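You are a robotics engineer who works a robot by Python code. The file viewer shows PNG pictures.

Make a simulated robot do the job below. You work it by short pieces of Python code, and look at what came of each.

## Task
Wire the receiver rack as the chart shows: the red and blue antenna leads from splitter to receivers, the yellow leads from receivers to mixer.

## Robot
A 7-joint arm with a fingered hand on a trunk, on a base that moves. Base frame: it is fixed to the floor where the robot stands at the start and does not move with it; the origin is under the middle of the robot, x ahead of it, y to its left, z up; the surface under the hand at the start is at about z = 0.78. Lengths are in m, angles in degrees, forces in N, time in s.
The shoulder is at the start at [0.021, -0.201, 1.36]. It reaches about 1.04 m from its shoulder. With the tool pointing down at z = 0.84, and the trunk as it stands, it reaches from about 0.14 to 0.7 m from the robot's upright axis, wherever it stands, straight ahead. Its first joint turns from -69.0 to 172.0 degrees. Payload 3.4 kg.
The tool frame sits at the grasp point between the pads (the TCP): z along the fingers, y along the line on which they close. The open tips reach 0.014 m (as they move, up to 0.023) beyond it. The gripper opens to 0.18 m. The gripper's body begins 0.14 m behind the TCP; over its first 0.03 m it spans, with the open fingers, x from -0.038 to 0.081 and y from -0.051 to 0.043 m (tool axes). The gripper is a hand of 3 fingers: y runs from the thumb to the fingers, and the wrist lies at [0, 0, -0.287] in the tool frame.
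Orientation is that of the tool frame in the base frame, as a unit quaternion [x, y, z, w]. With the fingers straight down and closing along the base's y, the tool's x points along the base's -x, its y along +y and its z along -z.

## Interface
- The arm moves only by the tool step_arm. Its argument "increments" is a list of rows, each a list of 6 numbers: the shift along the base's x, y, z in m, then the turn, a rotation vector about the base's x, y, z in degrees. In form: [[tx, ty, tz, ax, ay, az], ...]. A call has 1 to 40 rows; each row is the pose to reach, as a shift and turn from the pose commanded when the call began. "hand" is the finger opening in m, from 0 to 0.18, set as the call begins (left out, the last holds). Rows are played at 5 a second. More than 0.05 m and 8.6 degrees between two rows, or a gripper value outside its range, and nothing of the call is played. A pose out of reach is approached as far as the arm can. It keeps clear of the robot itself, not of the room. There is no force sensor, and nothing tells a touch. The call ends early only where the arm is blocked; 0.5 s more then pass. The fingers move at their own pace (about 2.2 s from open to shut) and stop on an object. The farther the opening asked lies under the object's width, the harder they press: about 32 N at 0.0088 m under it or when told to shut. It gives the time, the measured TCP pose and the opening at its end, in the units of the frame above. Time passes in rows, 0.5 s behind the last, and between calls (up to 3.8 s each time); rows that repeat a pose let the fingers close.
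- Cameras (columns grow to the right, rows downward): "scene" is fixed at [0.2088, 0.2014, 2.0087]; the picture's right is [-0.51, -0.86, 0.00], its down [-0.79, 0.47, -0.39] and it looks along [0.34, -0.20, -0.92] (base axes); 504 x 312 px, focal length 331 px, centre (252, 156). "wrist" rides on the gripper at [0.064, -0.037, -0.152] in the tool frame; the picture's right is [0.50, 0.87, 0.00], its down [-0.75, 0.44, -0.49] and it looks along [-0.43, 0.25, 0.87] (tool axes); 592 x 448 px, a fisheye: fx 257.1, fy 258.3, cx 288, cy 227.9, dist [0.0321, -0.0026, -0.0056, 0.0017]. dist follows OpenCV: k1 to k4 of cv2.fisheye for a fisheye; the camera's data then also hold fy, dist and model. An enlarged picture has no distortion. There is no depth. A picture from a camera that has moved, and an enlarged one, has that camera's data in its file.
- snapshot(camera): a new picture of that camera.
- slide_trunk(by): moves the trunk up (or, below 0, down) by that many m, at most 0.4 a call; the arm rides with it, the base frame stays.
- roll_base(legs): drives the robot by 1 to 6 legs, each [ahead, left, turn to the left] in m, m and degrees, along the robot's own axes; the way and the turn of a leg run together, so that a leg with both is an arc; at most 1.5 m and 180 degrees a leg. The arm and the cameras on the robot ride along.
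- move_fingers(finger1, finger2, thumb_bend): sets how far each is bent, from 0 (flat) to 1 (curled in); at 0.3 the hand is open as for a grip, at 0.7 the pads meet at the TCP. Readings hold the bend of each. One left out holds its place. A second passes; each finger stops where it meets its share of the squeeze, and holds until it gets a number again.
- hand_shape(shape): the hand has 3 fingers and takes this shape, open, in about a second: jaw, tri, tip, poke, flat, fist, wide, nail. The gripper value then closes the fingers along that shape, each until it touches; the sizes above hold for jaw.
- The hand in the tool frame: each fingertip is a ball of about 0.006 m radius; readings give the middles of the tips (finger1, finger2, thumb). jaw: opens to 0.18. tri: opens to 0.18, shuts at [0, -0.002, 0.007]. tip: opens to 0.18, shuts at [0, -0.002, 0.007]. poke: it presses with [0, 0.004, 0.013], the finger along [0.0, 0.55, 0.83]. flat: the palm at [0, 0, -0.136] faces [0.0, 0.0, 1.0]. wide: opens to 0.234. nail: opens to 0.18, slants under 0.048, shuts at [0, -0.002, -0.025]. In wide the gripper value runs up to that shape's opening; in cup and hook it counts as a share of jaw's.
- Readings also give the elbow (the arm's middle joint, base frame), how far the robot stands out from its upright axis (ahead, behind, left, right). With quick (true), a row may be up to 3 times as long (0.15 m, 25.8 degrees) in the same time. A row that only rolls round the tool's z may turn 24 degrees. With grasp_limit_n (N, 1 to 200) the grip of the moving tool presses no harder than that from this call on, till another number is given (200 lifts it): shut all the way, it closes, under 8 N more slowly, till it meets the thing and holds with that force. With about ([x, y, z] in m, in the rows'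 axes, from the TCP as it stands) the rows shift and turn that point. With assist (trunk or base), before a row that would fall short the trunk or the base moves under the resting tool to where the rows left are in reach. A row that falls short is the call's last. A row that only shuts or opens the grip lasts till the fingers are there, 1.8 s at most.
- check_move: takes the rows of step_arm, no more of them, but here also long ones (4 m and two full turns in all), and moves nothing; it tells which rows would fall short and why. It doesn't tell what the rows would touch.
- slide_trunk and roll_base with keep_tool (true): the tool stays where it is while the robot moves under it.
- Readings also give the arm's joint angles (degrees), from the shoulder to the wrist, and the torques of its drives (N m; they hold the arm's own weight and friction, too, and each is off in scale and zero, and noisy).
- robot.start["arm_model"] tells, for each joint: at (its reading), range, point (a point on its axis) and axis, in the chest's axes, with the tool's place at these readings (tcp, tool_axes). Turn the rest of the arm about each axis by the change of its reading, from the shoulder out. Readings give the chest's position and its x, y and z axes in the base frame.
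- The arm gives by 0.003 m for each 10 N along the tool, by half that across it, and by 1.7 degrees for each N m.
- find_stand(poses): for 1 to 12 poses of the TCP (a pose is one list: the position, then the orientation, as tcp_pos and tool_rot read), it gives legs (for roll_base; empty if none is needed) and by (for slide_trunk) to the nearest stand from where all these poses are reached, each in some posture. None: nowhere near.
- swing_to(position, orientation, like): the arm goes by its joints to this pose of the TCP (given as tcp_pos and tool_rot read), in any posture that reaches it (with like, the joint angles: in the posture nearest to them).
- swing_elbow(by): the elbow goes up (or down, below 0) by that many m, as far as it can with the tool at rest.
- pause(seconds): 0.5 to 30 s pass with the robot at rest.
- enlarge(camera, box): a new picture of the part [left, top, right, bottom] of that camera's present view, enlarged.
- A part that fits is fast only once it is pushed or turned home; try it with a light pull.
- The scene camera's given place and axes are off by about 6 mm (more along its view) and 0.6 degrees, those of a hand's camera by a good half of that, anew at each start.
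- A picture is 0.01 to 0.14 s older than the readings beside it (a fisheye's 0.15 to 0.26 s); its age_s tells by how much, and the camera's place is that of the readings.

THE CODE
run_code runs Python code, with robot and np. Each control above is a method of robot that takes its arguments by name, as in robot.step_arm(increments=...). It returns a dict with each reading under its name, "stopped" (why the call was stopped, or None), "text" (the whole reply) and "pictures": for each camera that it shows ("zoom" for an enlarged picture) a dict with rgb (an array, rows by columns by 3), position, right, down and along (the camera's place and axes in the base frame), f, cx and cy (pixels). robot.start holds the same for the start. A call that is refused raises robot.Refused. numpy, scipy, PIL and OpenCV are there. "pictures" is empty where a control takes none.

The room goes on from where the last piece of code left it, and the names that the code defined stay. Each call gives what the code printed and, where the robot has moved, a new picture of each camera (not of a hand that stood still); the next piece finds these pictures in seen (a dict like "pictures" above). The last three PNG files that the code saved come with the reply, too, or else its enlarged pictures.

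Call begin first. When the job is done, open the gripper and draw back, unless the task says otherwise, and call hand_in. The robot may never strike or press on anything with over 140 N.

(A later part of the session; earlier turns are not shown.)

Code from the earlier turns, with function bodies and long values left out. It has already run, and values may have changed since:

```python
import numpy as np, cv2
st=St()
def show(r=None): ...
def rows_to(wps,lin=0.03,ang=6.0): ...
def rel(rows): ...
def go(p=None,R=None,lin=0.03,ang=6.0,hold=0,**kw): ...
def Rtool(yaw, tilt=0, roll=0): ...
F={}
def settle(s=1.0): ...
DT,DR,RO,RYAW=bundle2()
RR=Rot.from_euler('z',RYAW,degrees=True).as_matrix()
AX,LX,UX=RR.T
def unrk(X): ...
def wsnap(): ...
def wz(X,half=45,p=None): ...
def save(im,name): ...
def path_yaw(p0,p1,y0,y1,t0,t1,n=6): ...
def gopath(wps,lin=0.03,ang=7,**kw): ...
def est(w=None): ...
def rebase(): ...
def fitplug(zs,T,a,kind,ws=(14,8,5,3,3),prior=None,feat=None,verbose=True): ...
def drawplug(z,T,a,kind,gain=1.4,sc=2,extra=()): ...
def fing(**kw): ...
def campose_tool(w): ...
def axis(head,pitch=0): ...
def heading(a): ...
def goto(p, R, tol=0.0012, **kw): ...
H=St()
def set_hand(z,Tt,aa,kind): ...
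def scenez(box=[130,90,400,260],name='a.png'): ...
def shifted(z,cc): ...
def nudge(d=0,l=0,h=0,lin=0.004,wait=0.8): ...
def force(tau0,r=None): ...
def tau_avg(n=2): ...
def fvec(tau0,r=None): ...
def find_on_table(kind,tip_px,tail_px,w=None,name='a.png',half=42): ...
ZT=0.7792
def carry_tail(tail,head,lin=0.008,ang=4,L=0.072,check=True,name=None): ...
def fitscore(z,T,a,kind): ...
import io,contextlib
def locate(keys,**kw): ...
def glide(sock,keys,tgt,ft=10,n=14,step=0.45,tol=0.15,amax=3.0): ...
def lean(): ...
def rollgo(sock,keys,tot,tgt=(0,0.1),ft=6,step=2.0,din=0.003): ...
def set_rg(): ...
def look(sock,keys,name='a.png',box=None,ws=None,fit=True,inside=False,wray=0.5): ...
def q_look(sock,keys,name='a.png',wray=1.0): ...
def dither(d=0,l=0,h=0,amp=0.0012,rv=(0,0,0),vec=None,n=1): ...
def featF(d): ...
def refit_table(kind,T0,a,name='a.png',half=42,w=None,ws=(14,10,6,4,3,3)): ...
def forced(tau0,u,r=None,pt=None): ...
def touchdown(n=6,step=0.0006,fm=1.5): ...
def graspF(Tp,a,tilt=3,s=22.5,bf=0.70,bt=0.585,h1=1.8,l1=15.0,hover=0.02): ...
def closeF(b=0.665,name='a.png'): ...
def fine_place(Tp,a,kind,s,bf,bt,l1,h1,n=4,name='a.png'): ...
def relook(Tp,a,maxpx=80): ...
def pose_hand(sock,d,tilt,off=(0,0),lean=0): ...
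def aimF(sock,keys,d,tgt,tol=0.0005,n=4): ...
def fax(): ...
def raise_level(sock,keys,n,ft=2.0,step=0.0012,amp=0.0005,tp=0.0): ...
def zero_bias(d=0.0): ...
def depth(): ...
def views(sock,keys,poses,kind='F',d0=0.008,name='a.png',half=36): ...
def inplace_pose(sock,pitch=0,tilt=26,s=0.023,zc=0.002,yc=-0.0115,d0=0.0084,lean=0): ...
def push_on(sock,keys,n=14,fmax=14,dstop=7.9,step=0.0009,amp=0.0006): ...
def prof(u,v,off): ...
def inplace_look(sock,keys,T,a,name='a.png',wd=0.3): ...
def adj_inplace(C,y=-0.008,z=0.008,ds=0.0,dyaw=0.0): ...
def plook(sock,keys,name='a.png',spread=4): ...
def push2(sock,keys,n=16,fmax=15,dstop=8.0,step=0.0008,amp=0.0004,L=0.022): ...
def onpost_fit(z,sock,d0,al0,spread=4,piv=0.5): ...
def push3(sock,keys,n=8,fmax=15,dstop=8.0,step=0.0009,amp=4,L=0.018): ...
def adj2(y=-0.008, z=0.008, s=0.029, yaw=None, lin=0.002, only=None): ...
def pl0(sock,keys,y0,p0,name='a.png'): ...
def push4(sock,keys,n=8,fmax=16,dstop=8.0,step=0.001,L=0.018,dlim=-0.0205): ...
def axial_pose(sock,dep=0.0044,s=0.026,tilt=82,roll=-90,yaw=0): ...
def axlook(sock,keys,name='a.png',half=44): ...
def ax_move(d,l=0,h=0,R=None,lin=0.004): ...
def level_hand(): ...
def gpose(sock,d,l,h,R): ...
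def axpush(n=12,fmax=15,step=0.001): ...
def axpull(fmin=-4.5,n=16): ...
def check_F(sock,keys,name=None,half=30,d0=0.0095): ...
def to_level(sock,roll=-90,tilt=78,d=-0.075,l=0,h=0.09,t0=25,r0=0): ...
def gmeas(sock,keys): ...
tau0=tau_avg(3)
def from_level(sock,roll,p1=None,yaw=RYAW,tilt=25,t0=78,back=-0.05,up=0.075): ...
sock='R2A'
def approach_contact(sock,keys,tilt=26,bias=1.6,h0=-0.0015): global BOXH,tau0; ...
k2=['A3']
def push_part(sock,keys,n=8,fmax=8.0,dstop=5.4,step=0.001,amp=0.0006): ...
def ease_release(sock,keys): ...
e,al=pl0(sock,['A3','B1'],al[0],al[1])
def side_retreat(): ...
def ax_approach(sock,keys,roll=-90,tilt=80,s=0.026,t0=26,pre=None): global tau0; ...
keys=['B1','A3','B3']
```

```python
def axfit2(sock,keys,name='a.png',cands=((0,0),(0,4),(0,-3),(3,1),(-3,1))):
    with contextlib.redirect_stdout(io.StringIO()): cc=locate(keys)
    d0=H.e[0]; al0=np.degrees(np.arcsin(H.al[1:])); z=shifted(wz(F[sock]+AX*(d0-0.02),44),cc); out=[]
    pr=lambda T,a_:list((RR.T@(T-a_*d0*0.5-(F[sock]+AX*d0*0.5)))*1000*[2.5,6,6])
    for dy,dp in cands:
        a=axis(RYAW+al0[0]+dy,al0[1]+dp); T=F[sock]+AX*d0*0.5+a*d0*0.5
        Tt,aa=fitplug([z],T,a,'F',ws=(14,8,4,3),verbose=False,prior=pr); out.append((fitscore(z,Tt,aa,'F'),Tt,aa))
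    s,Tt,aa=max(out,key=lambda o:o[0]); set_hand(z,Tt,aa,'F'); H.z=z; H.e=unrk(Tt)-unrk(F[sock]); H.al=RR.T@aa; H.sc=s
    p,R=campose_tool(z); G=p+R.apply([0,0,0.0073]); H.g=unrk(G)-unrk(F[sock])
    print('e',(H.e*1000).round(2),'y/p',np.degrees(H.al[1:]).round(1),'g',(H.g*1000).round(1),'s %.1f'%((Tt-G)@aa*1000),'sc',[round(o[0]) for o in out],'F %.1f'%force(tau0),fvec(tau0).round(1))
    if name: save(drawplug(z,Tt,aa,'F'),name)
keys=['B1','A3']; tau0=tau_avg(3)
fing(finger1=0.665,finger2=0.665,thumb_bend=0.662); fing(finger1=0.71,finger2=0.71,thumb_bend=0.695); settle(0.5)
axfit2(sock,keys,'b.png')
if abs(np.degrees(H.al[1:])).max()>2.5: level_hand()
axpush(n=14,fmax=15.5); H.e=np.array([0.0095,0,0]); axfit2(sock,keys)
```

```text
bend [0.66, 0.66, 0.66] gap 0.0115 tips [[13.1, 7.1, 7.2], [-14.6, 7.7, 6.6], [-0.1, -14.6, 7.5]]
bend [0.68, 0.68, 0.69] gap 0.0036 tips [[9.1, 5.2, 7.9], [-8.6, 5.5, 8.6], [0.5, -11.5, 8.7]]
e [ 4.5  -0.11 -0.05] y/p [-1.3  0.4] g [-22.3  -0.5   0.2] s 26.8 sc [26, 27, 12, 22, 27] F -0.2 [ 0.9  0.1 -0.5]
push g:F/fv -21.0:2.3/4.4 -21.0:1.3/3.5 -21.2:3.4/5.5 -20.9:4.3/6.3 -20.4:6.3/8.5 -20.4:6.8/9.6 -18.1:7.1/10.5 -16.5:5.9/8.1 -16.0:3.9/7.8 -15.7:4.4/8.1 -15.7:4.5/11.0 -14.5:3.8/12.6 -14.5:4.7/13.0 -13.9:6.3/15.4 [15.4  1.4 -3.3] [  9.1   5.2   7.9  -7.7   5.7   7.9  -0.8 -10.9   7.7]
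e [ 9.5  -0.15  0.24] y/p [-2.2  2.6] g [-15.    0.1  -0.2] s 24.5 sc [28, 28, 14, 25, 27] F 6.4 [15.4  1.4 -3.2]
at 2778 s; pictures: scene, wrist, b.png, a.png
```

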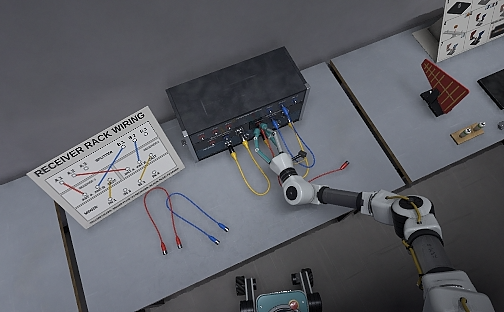

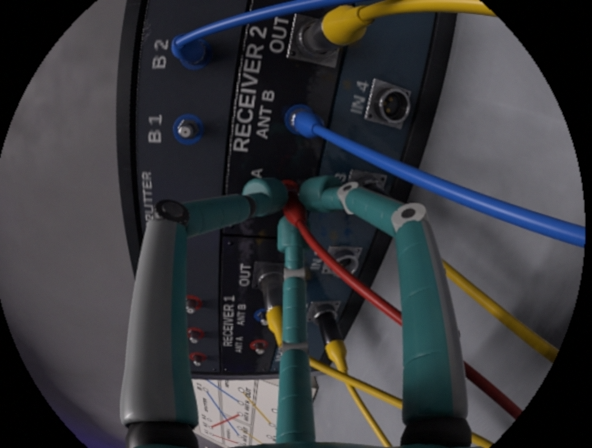

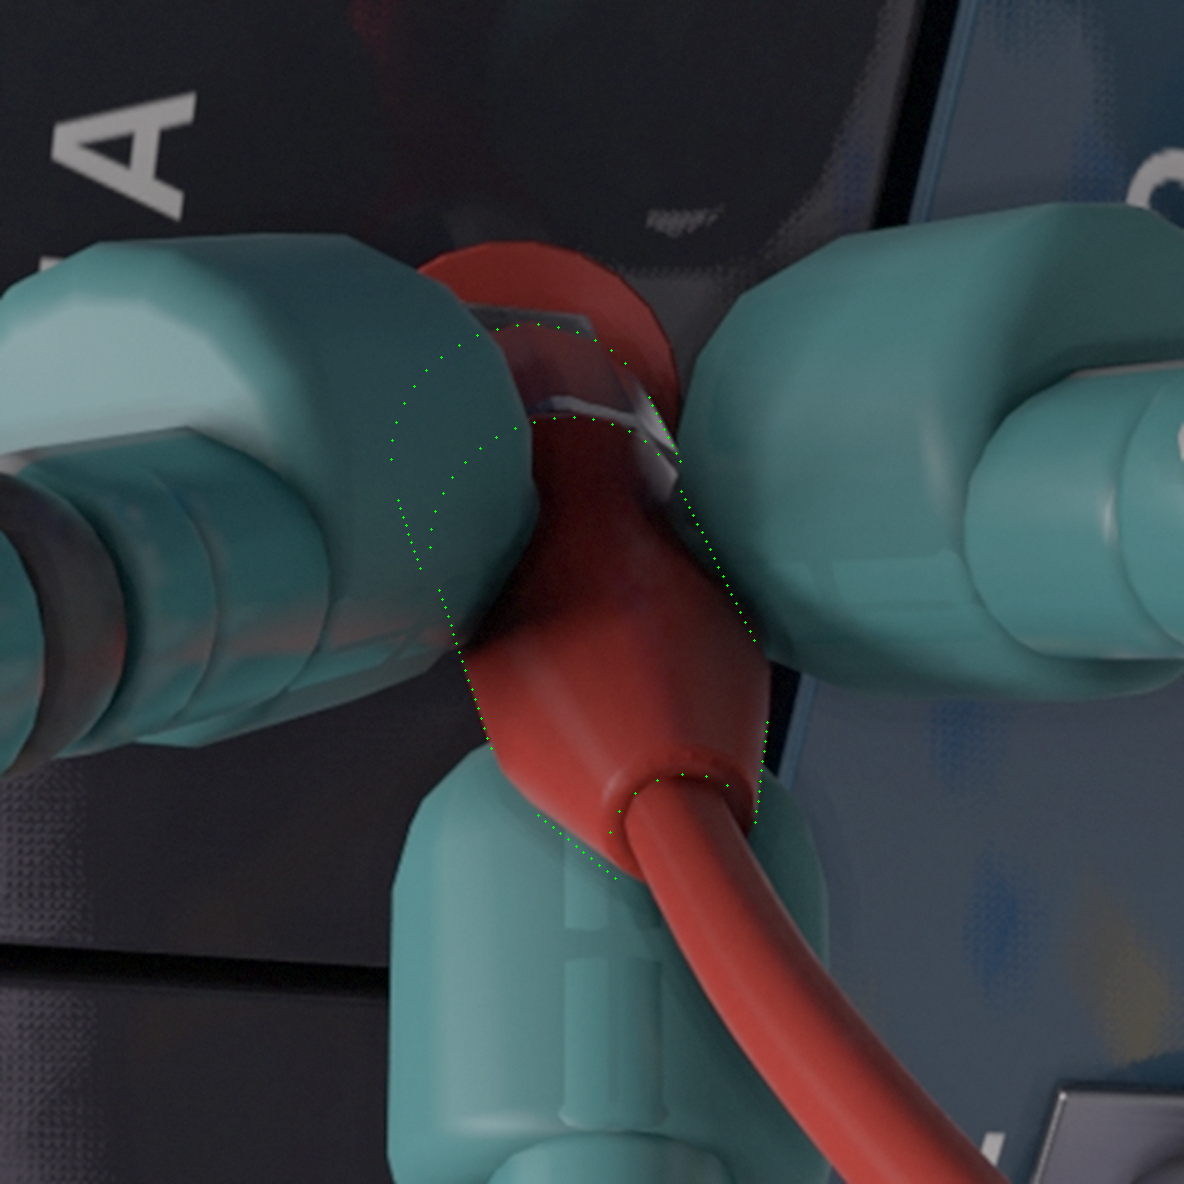

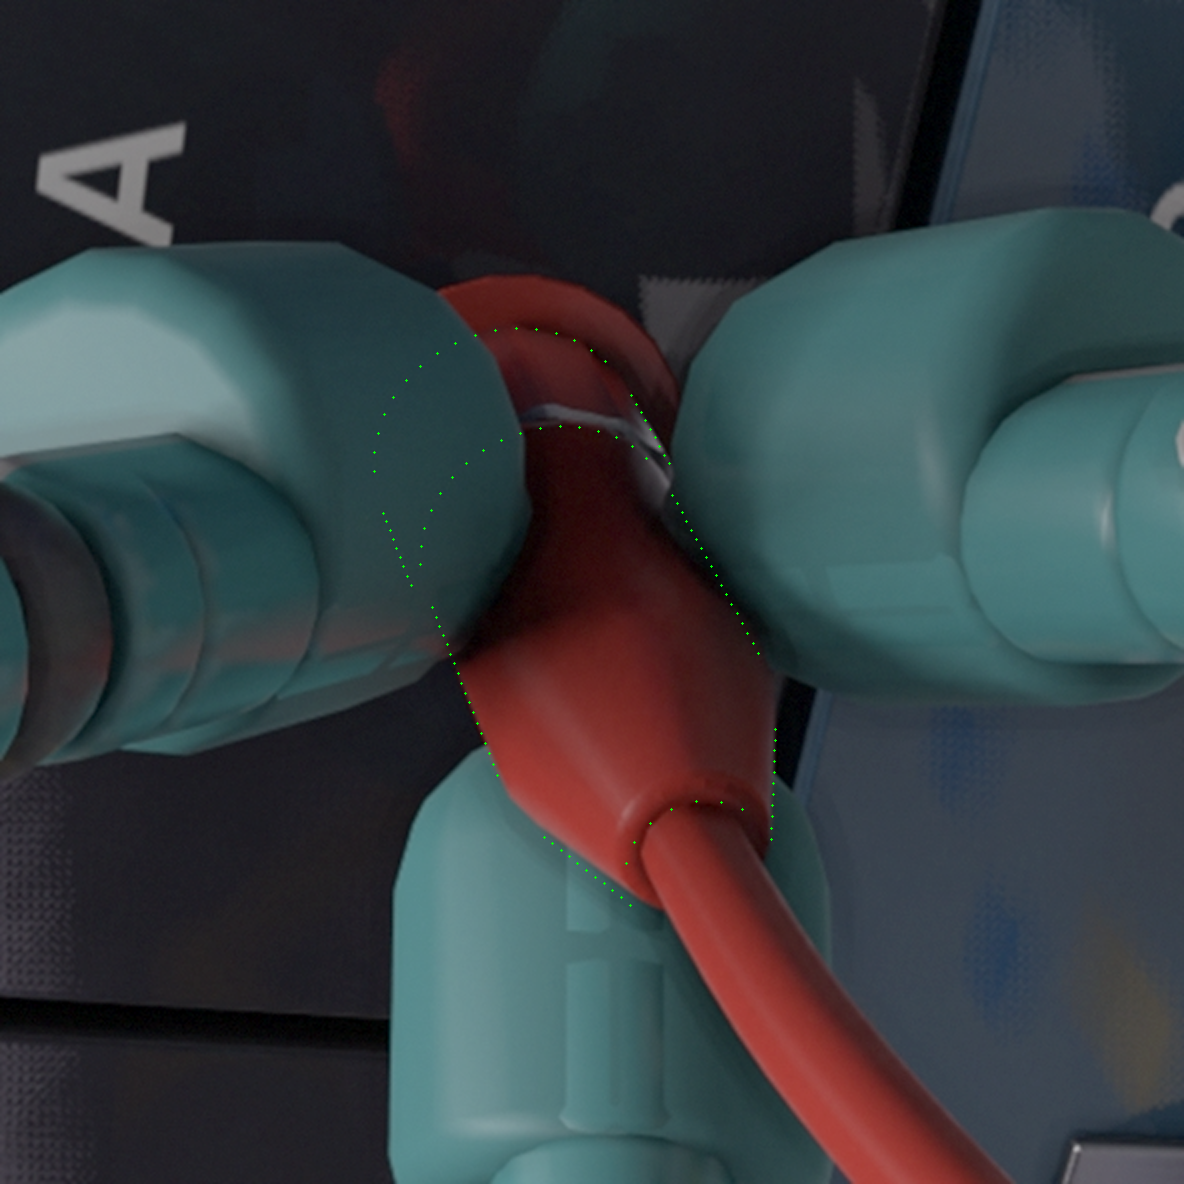

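```python
def ax_finish(sock,keys,roll,tilt=80):
    axpush(n=2,fmax=17); axpull(); nudge(d=0.003)
    fing(finger1=0.63,finger2=0.63,thumb_bend=0.63); settle(0.5); H.e=np.array([0.0098,0,0]); H.al=np.array([1.,0,0]); axlook(sock,keys,'b.png')
ax_finish(sock,keys,-70)
from_level(sock,-70,p1=F[sock]-AX*0.09+UX*0.125,t0=80)
fing(finger1=0.52,finger2=0.52,thumb_bend=0.50)
save(np.hstack([check_F('R2A',['B1','A3','R1B']),check_F('R2B',['B1','A3'])]),'a.png'); scenez([130,80,420,270],'c.png')
```

```text
push g:F/fv -14.0:8.0/17.6 [17.6  1.2 -4. ] [  9.1   5.2   7.9  -7.7   5.7   7.9  -0.8 -10.9   7.7]
pull g:F/fv -14.2:4.4/14.3 -15.1:2.4/9.7 -15.2:0.7/8.0 -16.4:-0.9/3.9 -16.5:0.3/0.7 -15.8:-4.8/-0.7 -15.6:-5.5/-1.0 -15.8:-4.8/-2.6 -15.9:-6.0/-4.2
bend [0.63, 0.63, 0.63] gap 0.0241 tips [[19.7, 11.5, 7.0], [-19.2, 10.4, 8.4], [-0.1, -22.2, 7.8]]
e [ 8.98 -0.31  0.2 ] y/p [-1.2  1.5] tips centre (d,l,h) [-16.6   0.4  -0.5] s 25.6 sc 80 (d,l,h) [-0.98 -0.77 -1.4 ] {'B1': 0.08, 'A3': 0.1} F -0.5 [-0.8 -0.1  0. ]
t 2802.0 pos [ 0.6158 -0.1107  1.0138] dp [ 0.0547 -0.0927  0.4265] drot [0.01 0.01 0.04] gap 0.0241 stop None 
  q [66.3, 26.7, -82.6, 103.2, 47.1, -77.8, -31.5] tau [20.42, -0.06, 7.51, 3.91, -1.2, 0.1, 0.06]
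bend [0.52, 0.52, 0.5] gap 0.0703 tips [[40.4, 22.9, 7.5], [-40.9, 23.7, 8.2], [0.1, -50.7, 7.3]]
R2A (d,l,h) [ 9.97 -0.05  0.21] yaw/pitch [-1.1  2.2] 91 (d,l,h) [ 0.98 -1.35  0.35] {'B1': 0.07, 'A3': 0.06, 'R1B': 0.1}
R2B (d,l,h) [10.38  0.09  0.04] yaw/pitch [0.6 0.4] 97 (d,l,h) [ 0.98 -1.37  0.3 ] {'B1': 0.03, 'A3': 0.05}
at 2803 s; pictures: scene, wrist, b.png, a.png, c.png
```

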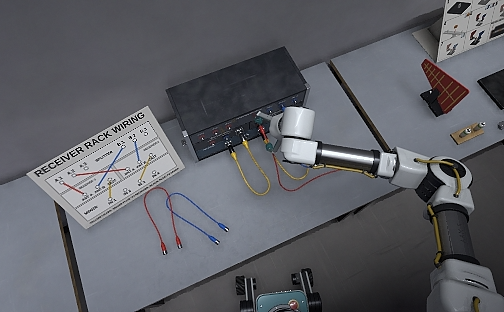

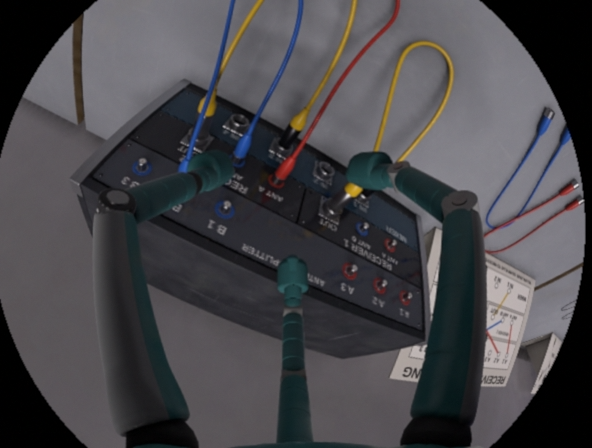

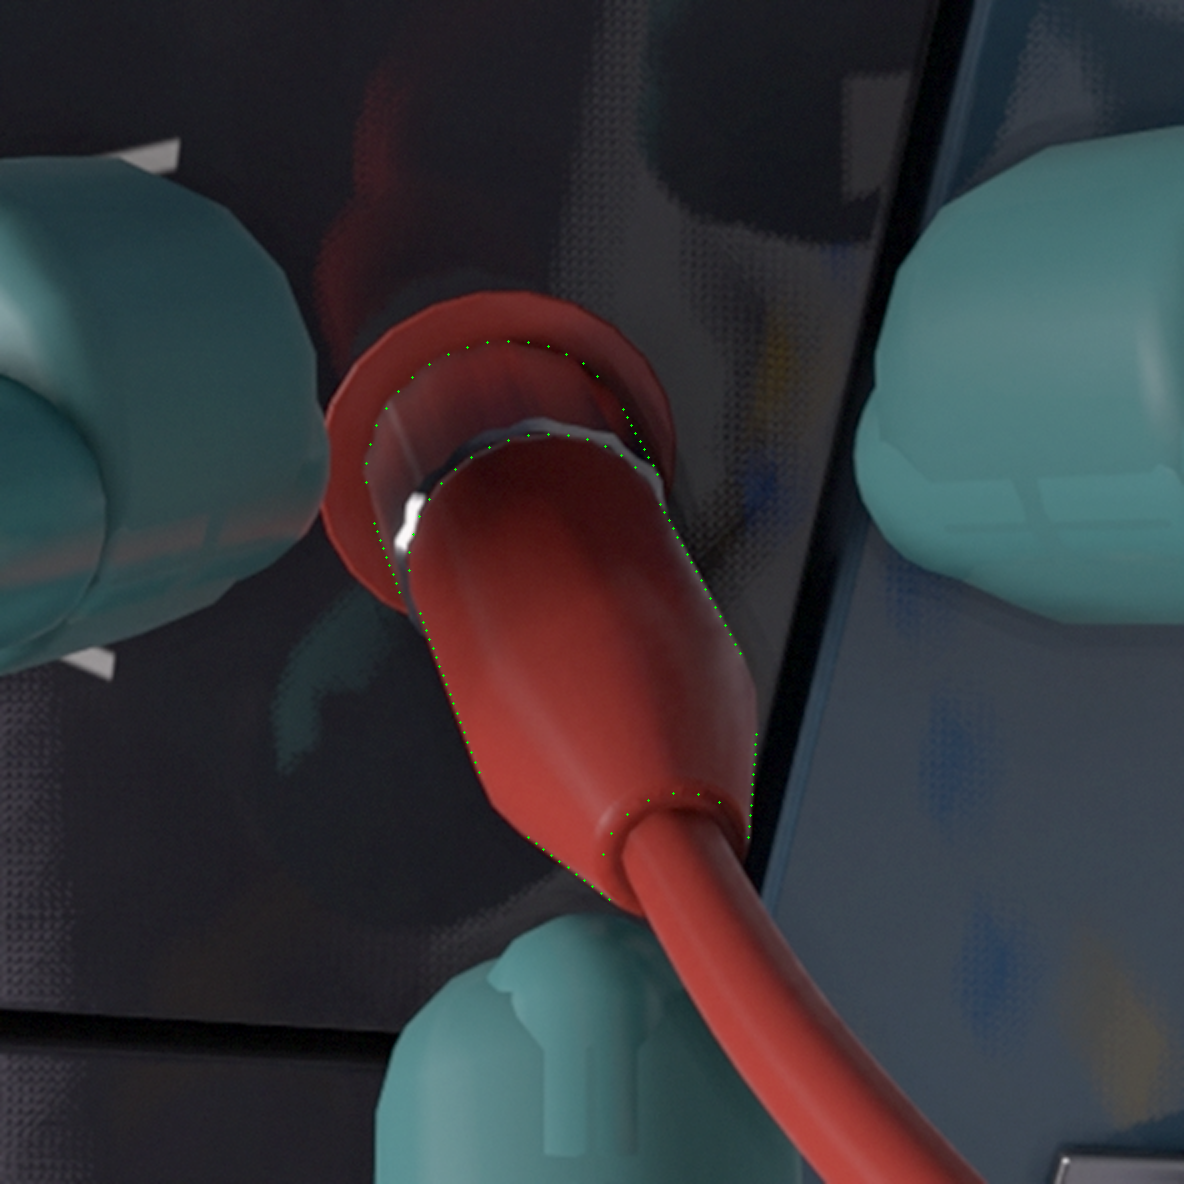

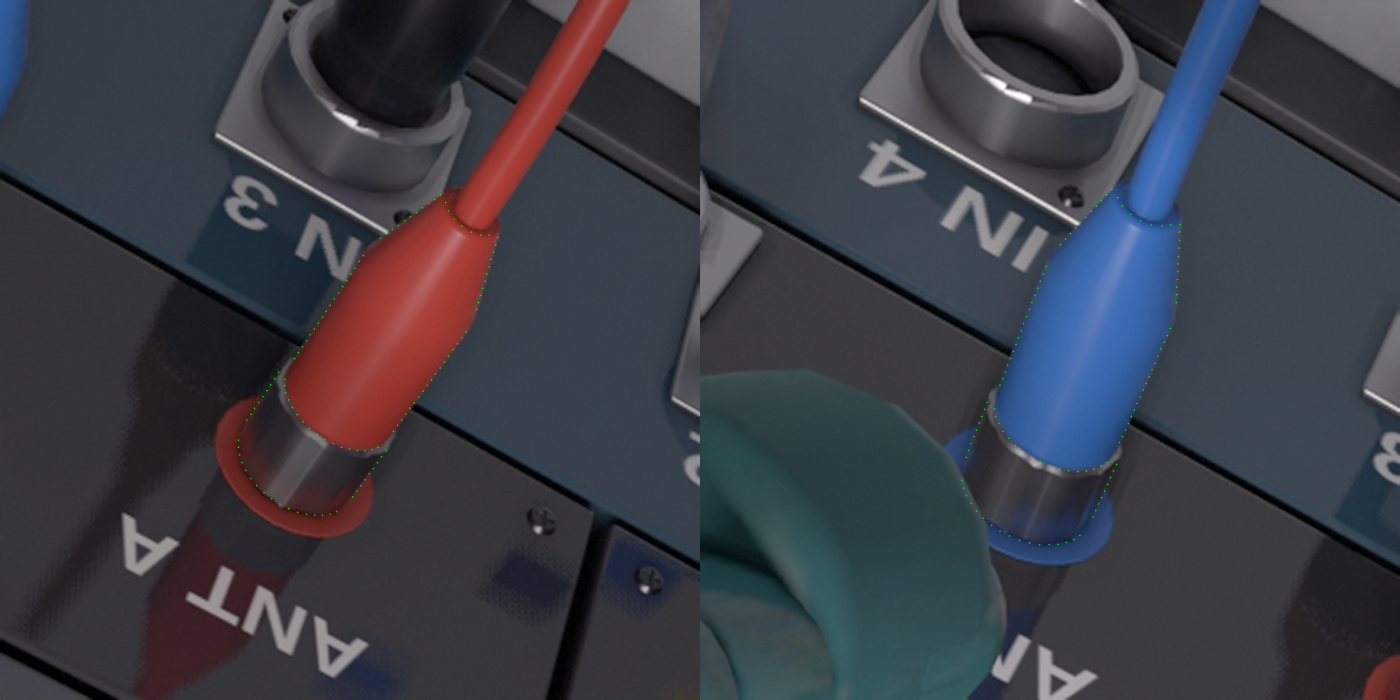

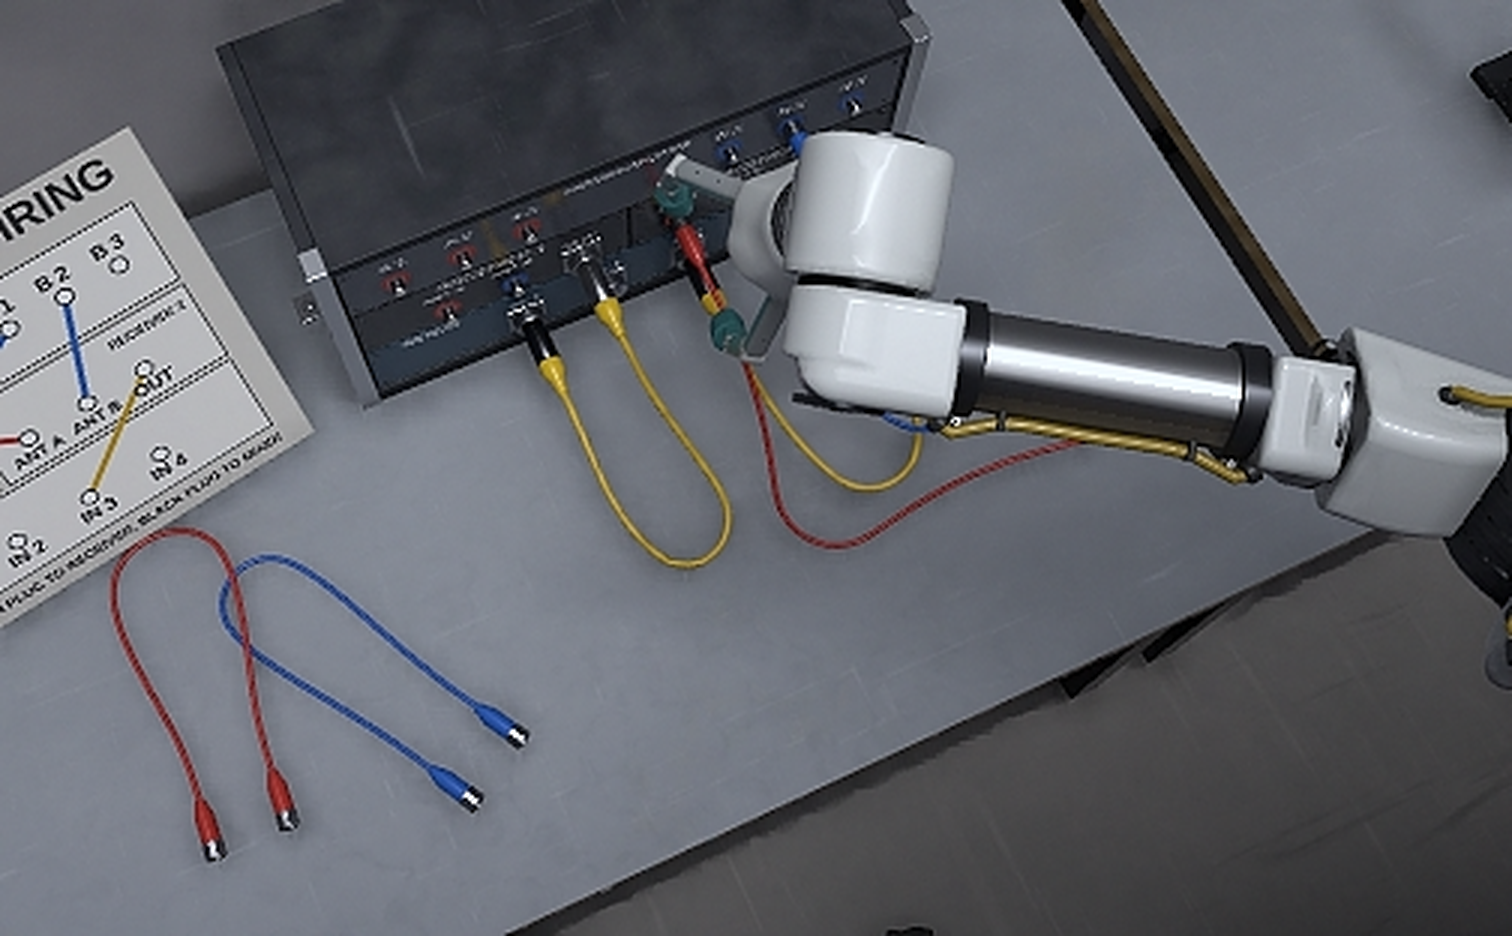

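```python
wps=[(np.array([0.55,-0.05,1.0]),Rtool(-8,15))]+path_yaw([0.55,-0.05,1.0],[0.46,0.17,0.90],-8,-160,15,3,n=8)
c=robot.check_move(increments=rel(rows_to(wps+[(np.array([0.46,0.17,0.79]),Rtool(-160,3)),(np.array([0.50,0.345,0.79]),Rtool(-175,3))],0.1,20))); print(c['text'])
r=gopath(wps,lin=0.03,ang=7); settle(1); rebase(); show()
w=wsnap(); save(cv2.resize(w['rgb'],None,fx=2,fy=2,interpolation=cv2.INTER_CUBIC),'a.png')
```

```text
would fall short: row 13 (row 13: joint 2 at its end (1 is at the shoulder); short by 0.059 m and 5.0 degrees; no clear posture reaches the last pose from here; it does with the base 0.071 m ahead and 0.071 to the left; it does with the tool turned by [11.0, -10.0, -1.0] degrees about the base axes; with assist the robot looks for a place from which the rows are in reach)
fingertips at the last pose, as now bent (base frame): [[0.542, 0.324, 0.778], [0.462, 0.316, 0.782], [0.496, 0.395, 0.782]]
t 2810.1 pos [0.459  0.1698 0.8988] dp [-1.2839  0.7066 -0.7287] drot [ 0.03  0.06 -0.01] gap 0.0703 stop None 
  q [49.1, -3.0, -82.7, 94.1, 51.1, -102.0, 136.3] tau [16.43, -5.29, 6.06, 6.81, -0.85, 0.0, 0.07]
at 2810 s; pictures: scene, wrist, a.png
```

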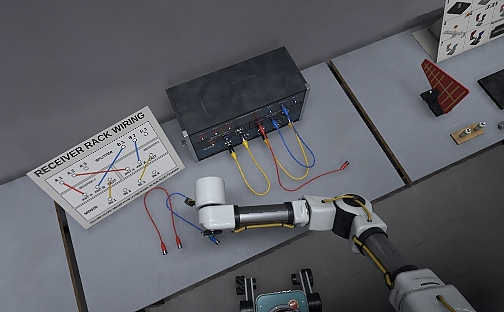

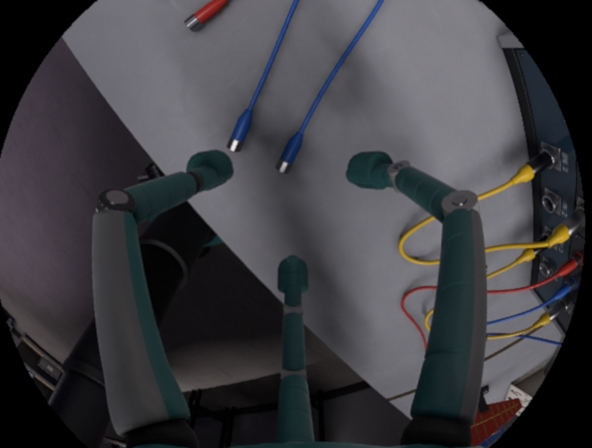

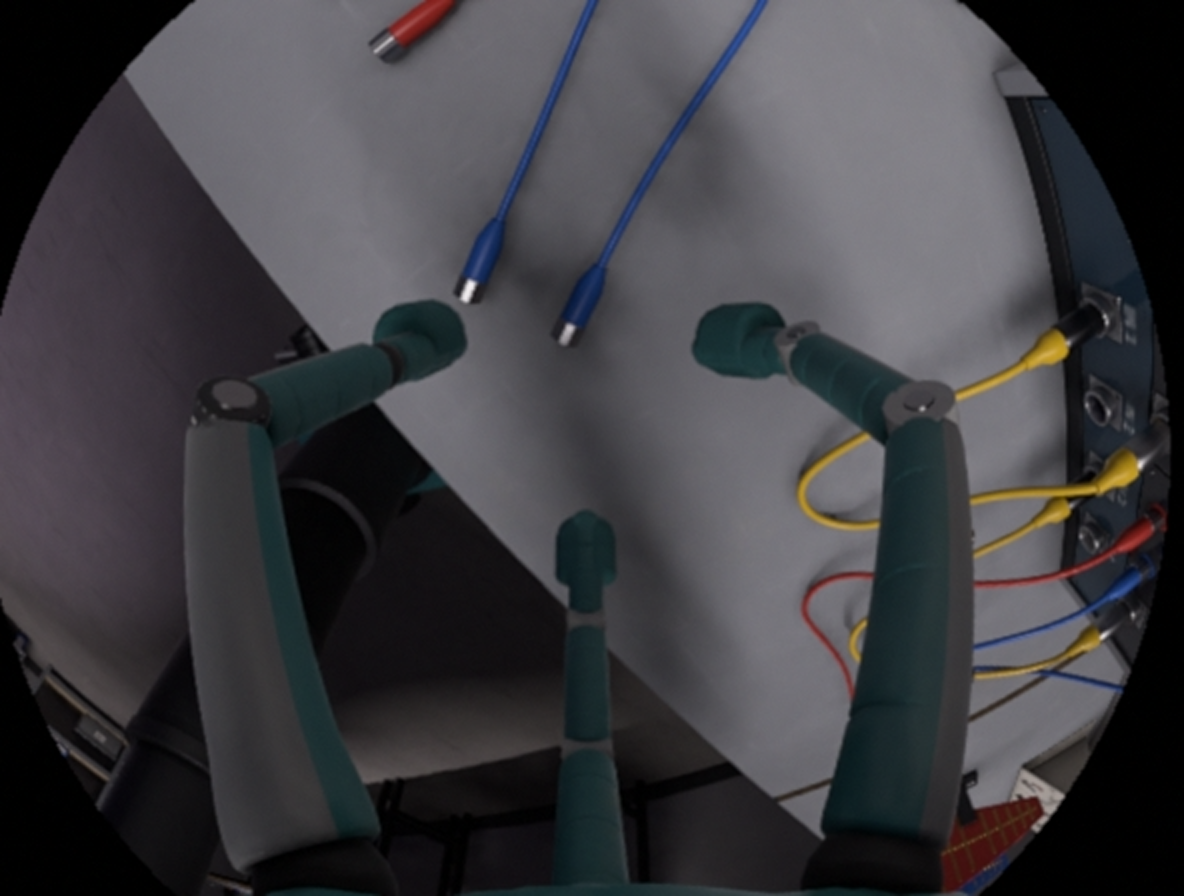

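```python
H.col='b'; H.rg=None; H.kind='F'; BOXH=[236,146,336,246]
To,ao=find_on_table('F',(233,150),(249,109),w,None,half=36)
Tp,a=find_on_table('F',(282,171),(300,133),w,None,half=36); print(Tp,heading(a),To,heading(ao))
fing(finger1=0.70,finger2=0.70,thumb_bend=0.59)
Tp,a=graspF(Tp,a,s=24,bt=0.59)
```

```text
fit tip [0.4227 0.22   0.7865] head -156.1 pitch 0.2 n 117 med 0.25 sd [0.12 0.05 0.31 0.06 0.31]
fit tip [0.4451 0.1693 0.7859] head -155.8 pitch 0.6 n 111 med 0.33 sd [0.11 0.09 0.31 0.07 0.34]
[0.4451 0.1693 0.7859] -155.7913679697256 [0.4227 0.22   0.7865] -156.12846172249968
bend [0.7, 0.7, 0.59] gap 0.0207 tips [[6.5, 2.4, 7.9], [-6.2, 4.2, 7.8], [0.8, -31.6, 6.2]]
fit tip [0.4432 0.169  0.7862] head -155.8 pitch 0.1 n 117 med 0.35 sd [0.1  0.07 0.17 0.04 0.18]
  tips (s,l,h) [[29.9, 17.2, 6.5], [18.7, 17.1, 7.1], [24.4, -17.8, 6.9]] head -155.7 dyaw 0.1 z 0.7866 sc 103
  tips (s,l,h) [[29.3, 16.3, 1.9], [18.1, 16.3, 2.4], [23.7, -18.7, 2.2]] head -155.9 dyaw -0.0 z 0.7866 sc 85
  tips (s,l,h) [[30.4, 14.5, 1.7], [19.1, 14.4, 2.3], [24.8, -20.5, 2.1]] head -155.8 dyaw 0.1 z 0.7863 sc 68
[[0.0056, 0.0028, 0.0075], [-0.0062, 0.0028, 0.007], [0.0008, -0.0316, 0.0062]] [ 8.4189  9.515  10.0524]
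at 2819 s; pictures: scene, wrist, a.png
```

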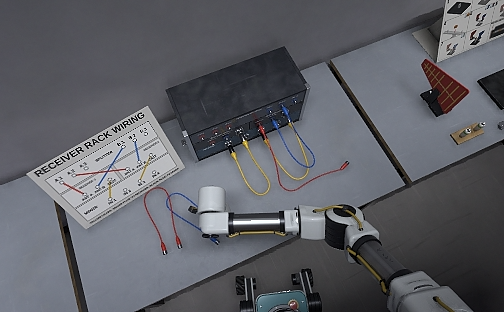

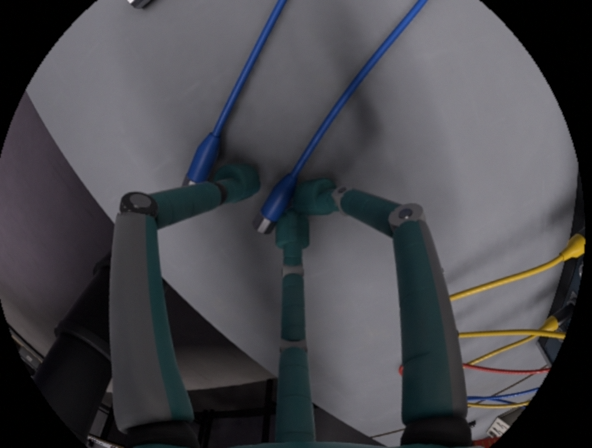

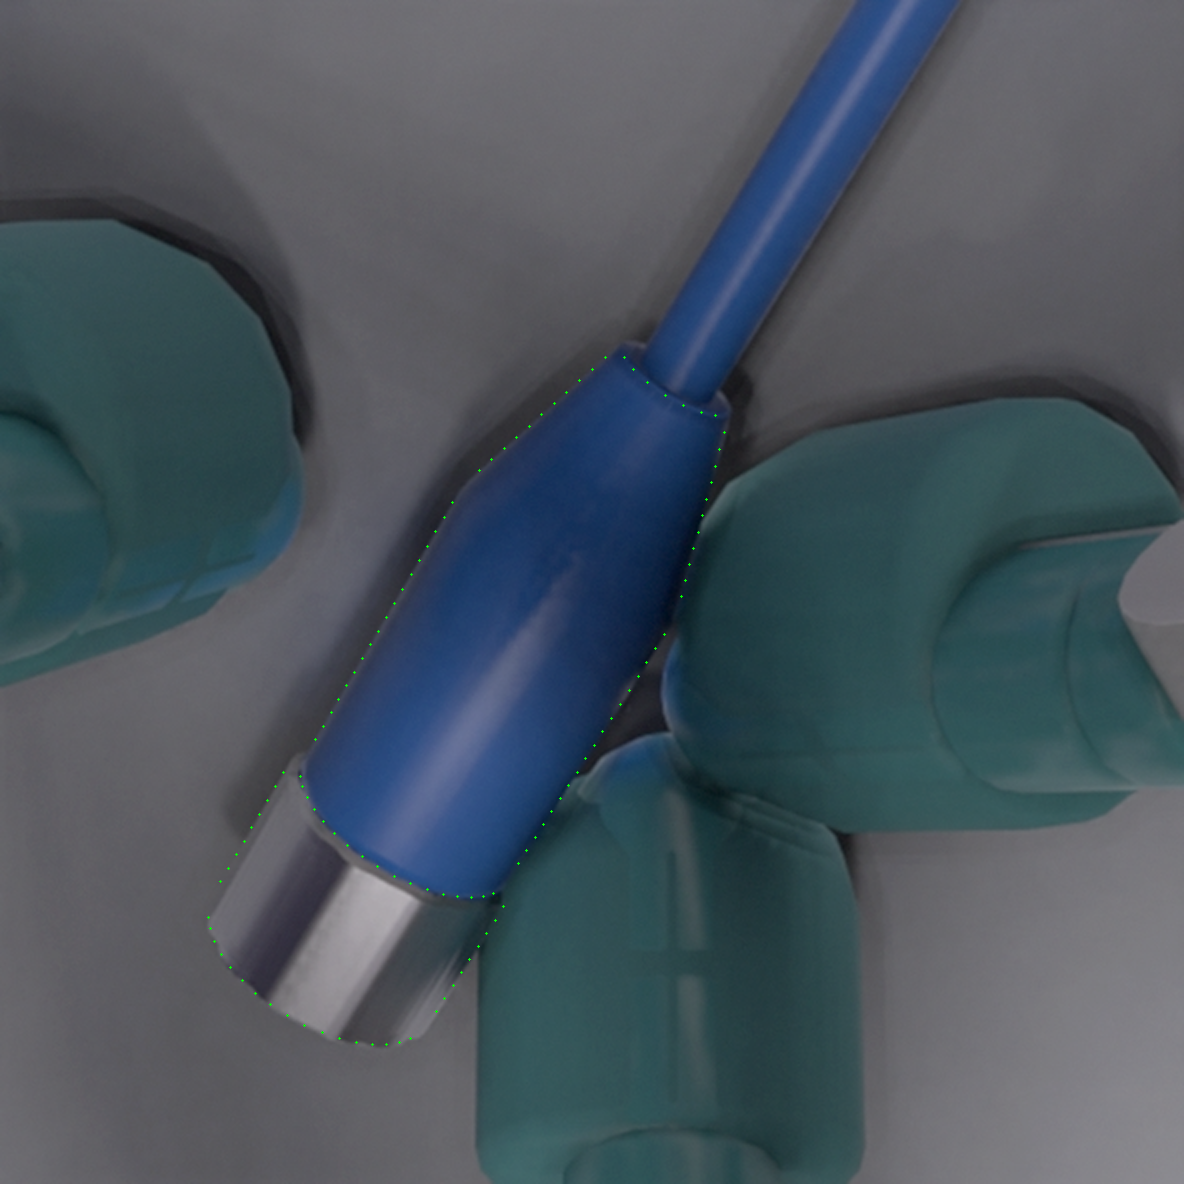

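```python
closeF(0.65,name='b.png')
if H.Tt[2]<0.0145 and abs(H.Tt[1]+0.0065)<0.003:
    ok=carry_tail([0.455,0.125,ZT+0.022],-160,L=0.044,lin=0.005,name='a.png'); print(ok)
    scenez([120,130,300,270],'c.png')
```

```text
bend [0.7, 0.7, 0.61] gap 0.0151 tips [[5.6, 2.8, 7.5], [-6.2, 2.8, 7.0], [-0.1, -27.2, 6.9]]
bend [0.7, 0.7, 0.65] gap 0.0082 tips [[6.1, 4.1, 7.5], [-6.0, 3.7, 7.9], [0.1, -17.9, 6.4]]
[0.7, 0.7, 0.65] [[0.0061, 0.0041, 0.0075], [-0.006, 0.0037, 0.0079], [0.0001, -0.0179, 0.0064]]
  score 46 in tool: tip [-24.7  -7.7  10.3] axis [-0.999 -0.002  0.043] moved [-0.   3.4 -0.3] turned 0.3
  height 16.9 head -155.5 pitch 0.9 z at grip 9.2
  score 50 in tool: tip [-24.7  -7.6  10.2] axis [-0.999  0.002  0.035] moved [-0.   0.1 -0.1] turned 0.5
  bend [0.7, 0.7, 0.65] 0.0082 q [ 45.   5. -87.  92.  47. -92. 131.]
True
at 2828 s; pictures: scene, wrist, b.png, a.png, c.png
```

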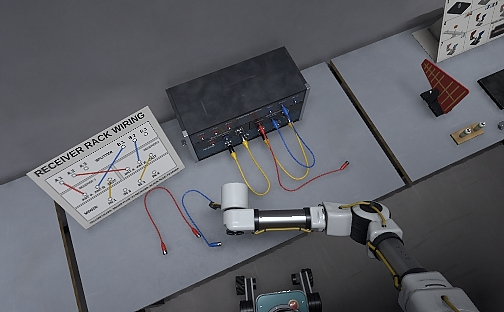

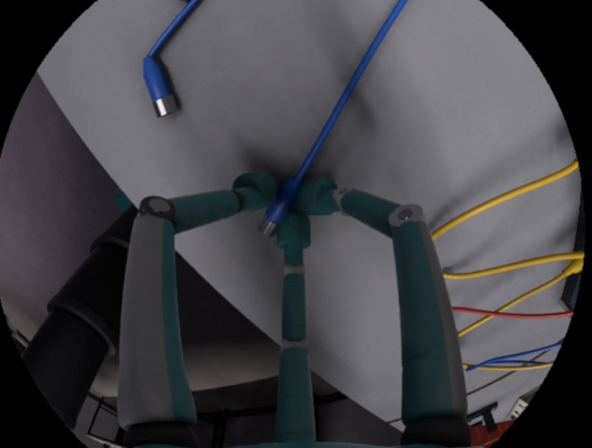

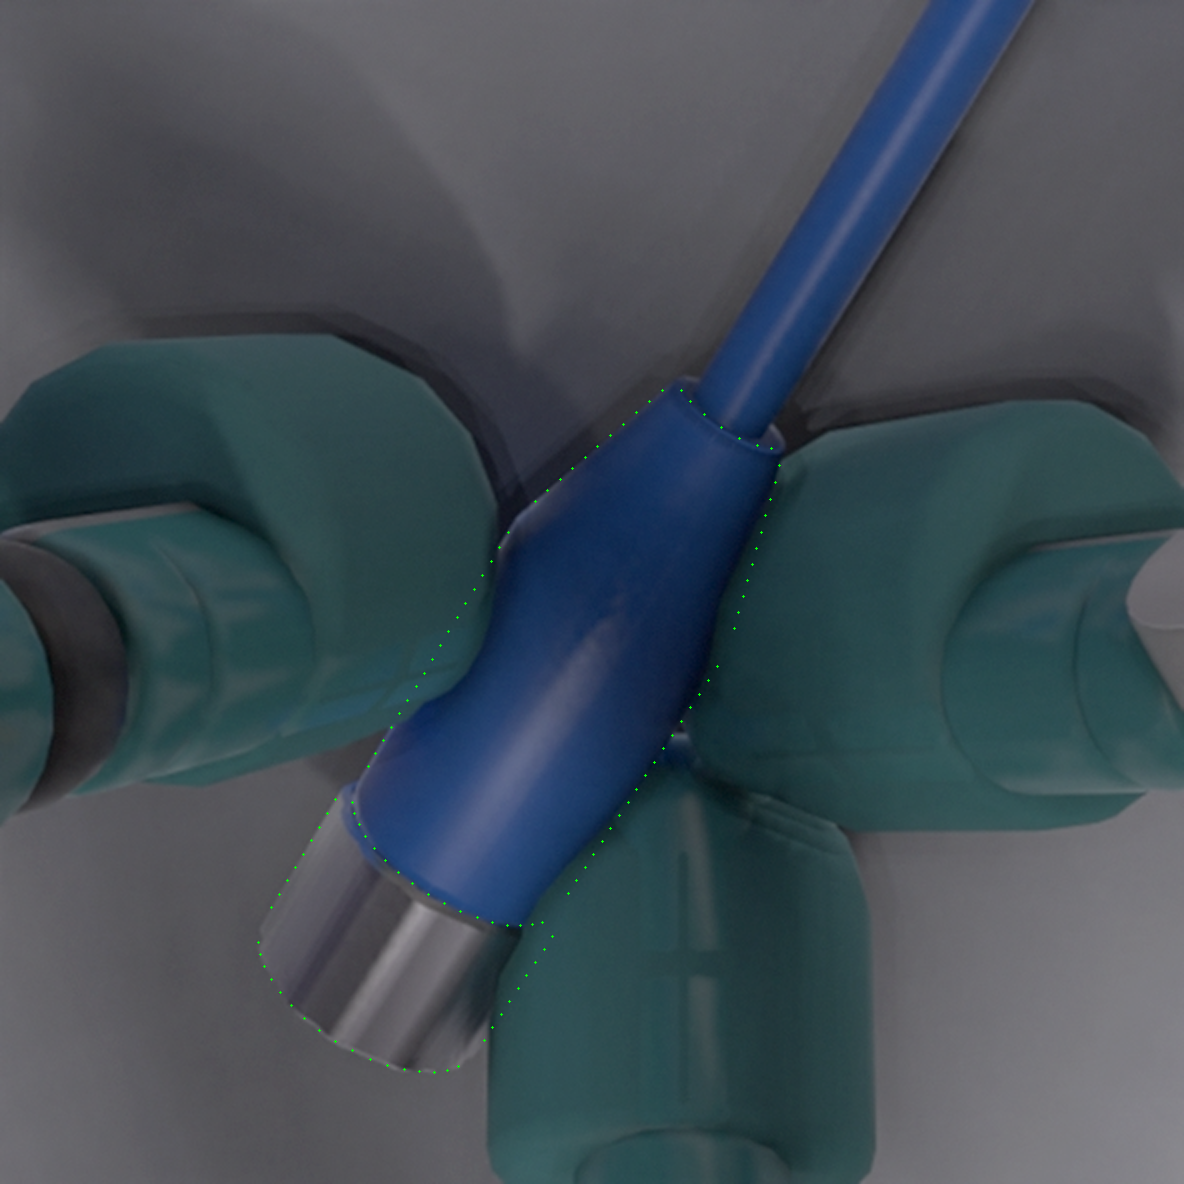

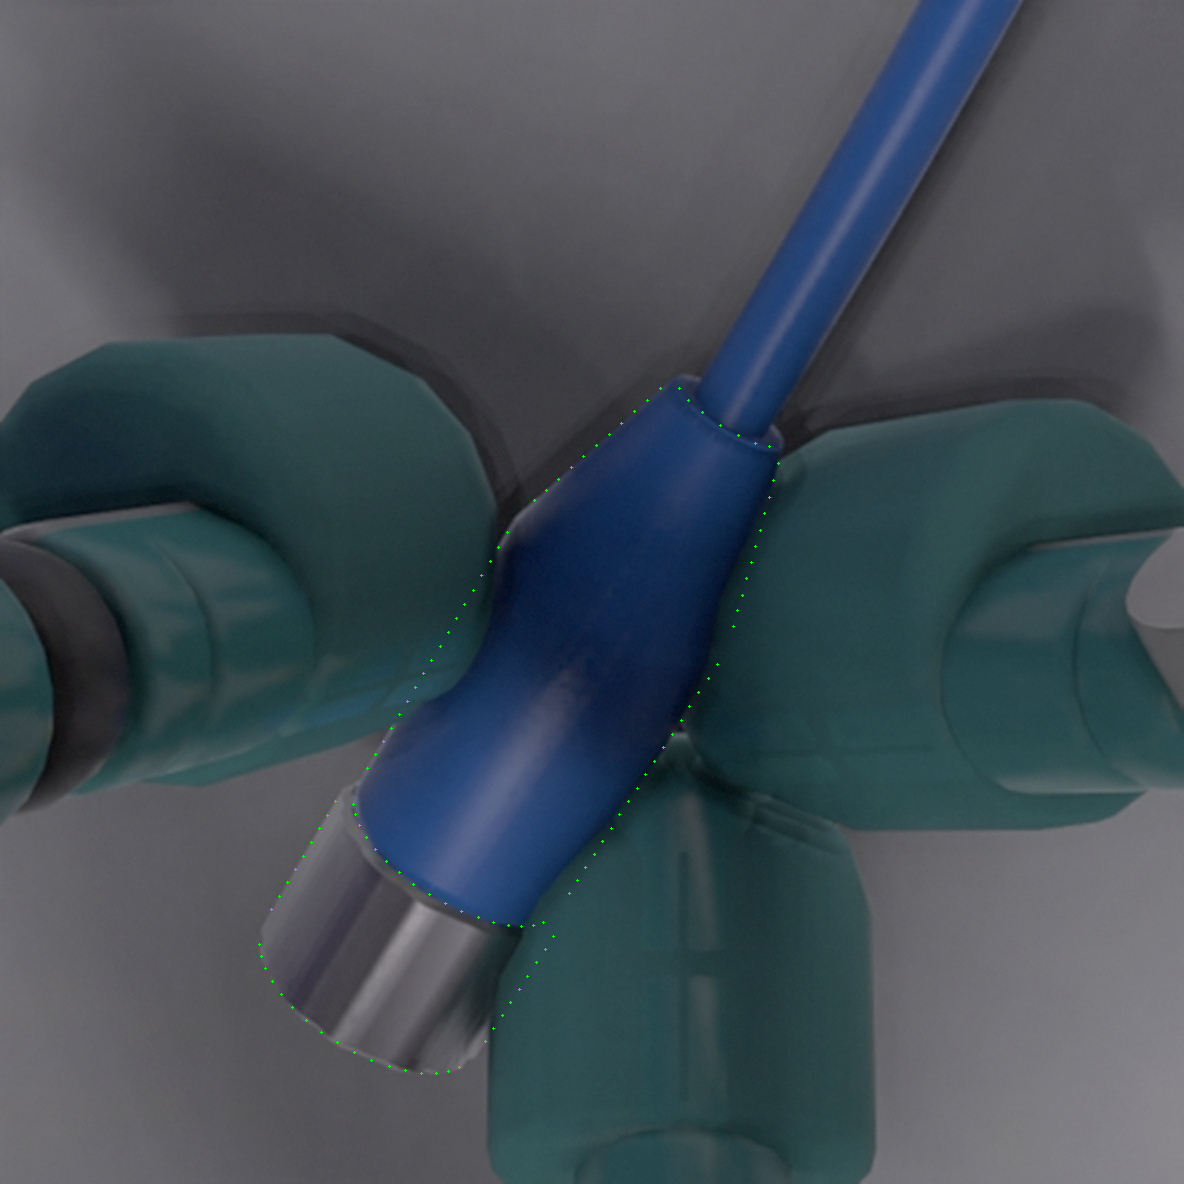

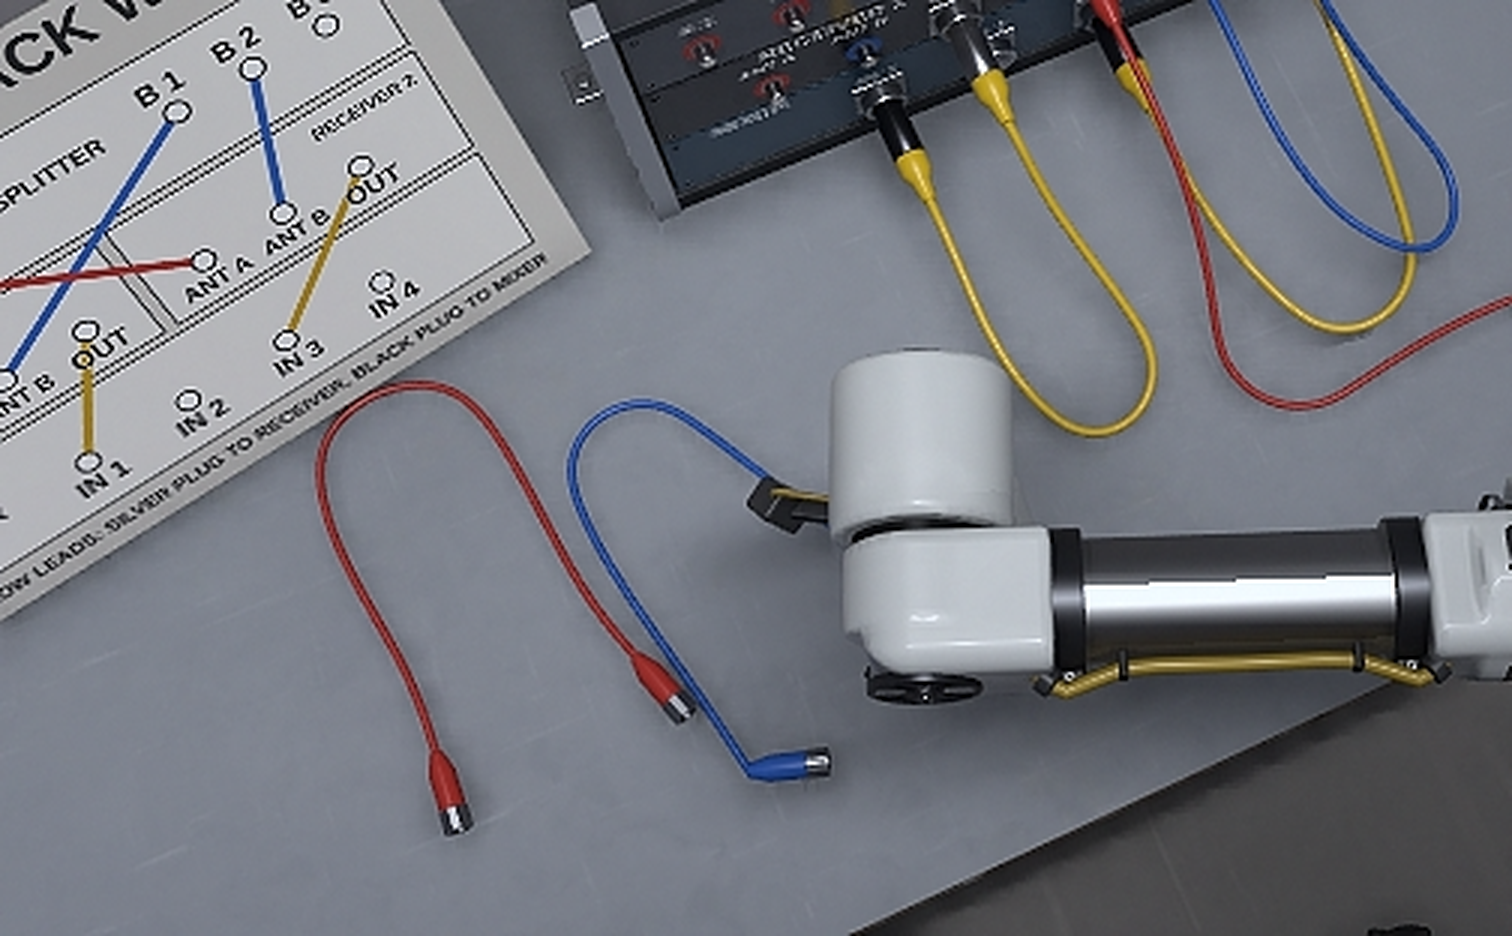

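```python
ok=carry_tail([0.48,0.09,ZT+0.12],-150,L=0.044,lin=0.008,check=False)
ok=carry_tail([0.51,0.04,ZT+0.17],-110,L=0.044,lin=0.008); scenez([130,110,330,270],'b.png')
if ok: ok=carry_tail([0.55,0.02,ZT+0.18],-65,L=0.044,lin=0.008); settle(1); scenez([130,110,330,270],'c.png')
print(ok)
```

```text
score 57 in tool: tip [-24.7  -7.8   9.6] axis [-1.    -0.007  0.011] moved [ 0.  -0.2 -0.6] turned 1.4
  bend [0.7, 0.7, 0.65] 0.0082 q [ 64.  11. -83.  98.  64. -98.  79.]
  score 56 in tool: tip [-25.1  -7.8  10.1] axis [-1.    -0.011  0.005] moved [-0.3  0.   0.5] turned 0.4
  bend [0.7, 0.7, 0.65] 0.0082 q [ 70.   9. -87.  90.  68. -91.  30.]
True
at 2841 s; pictures: scene, wrist, b.png, c.png
```

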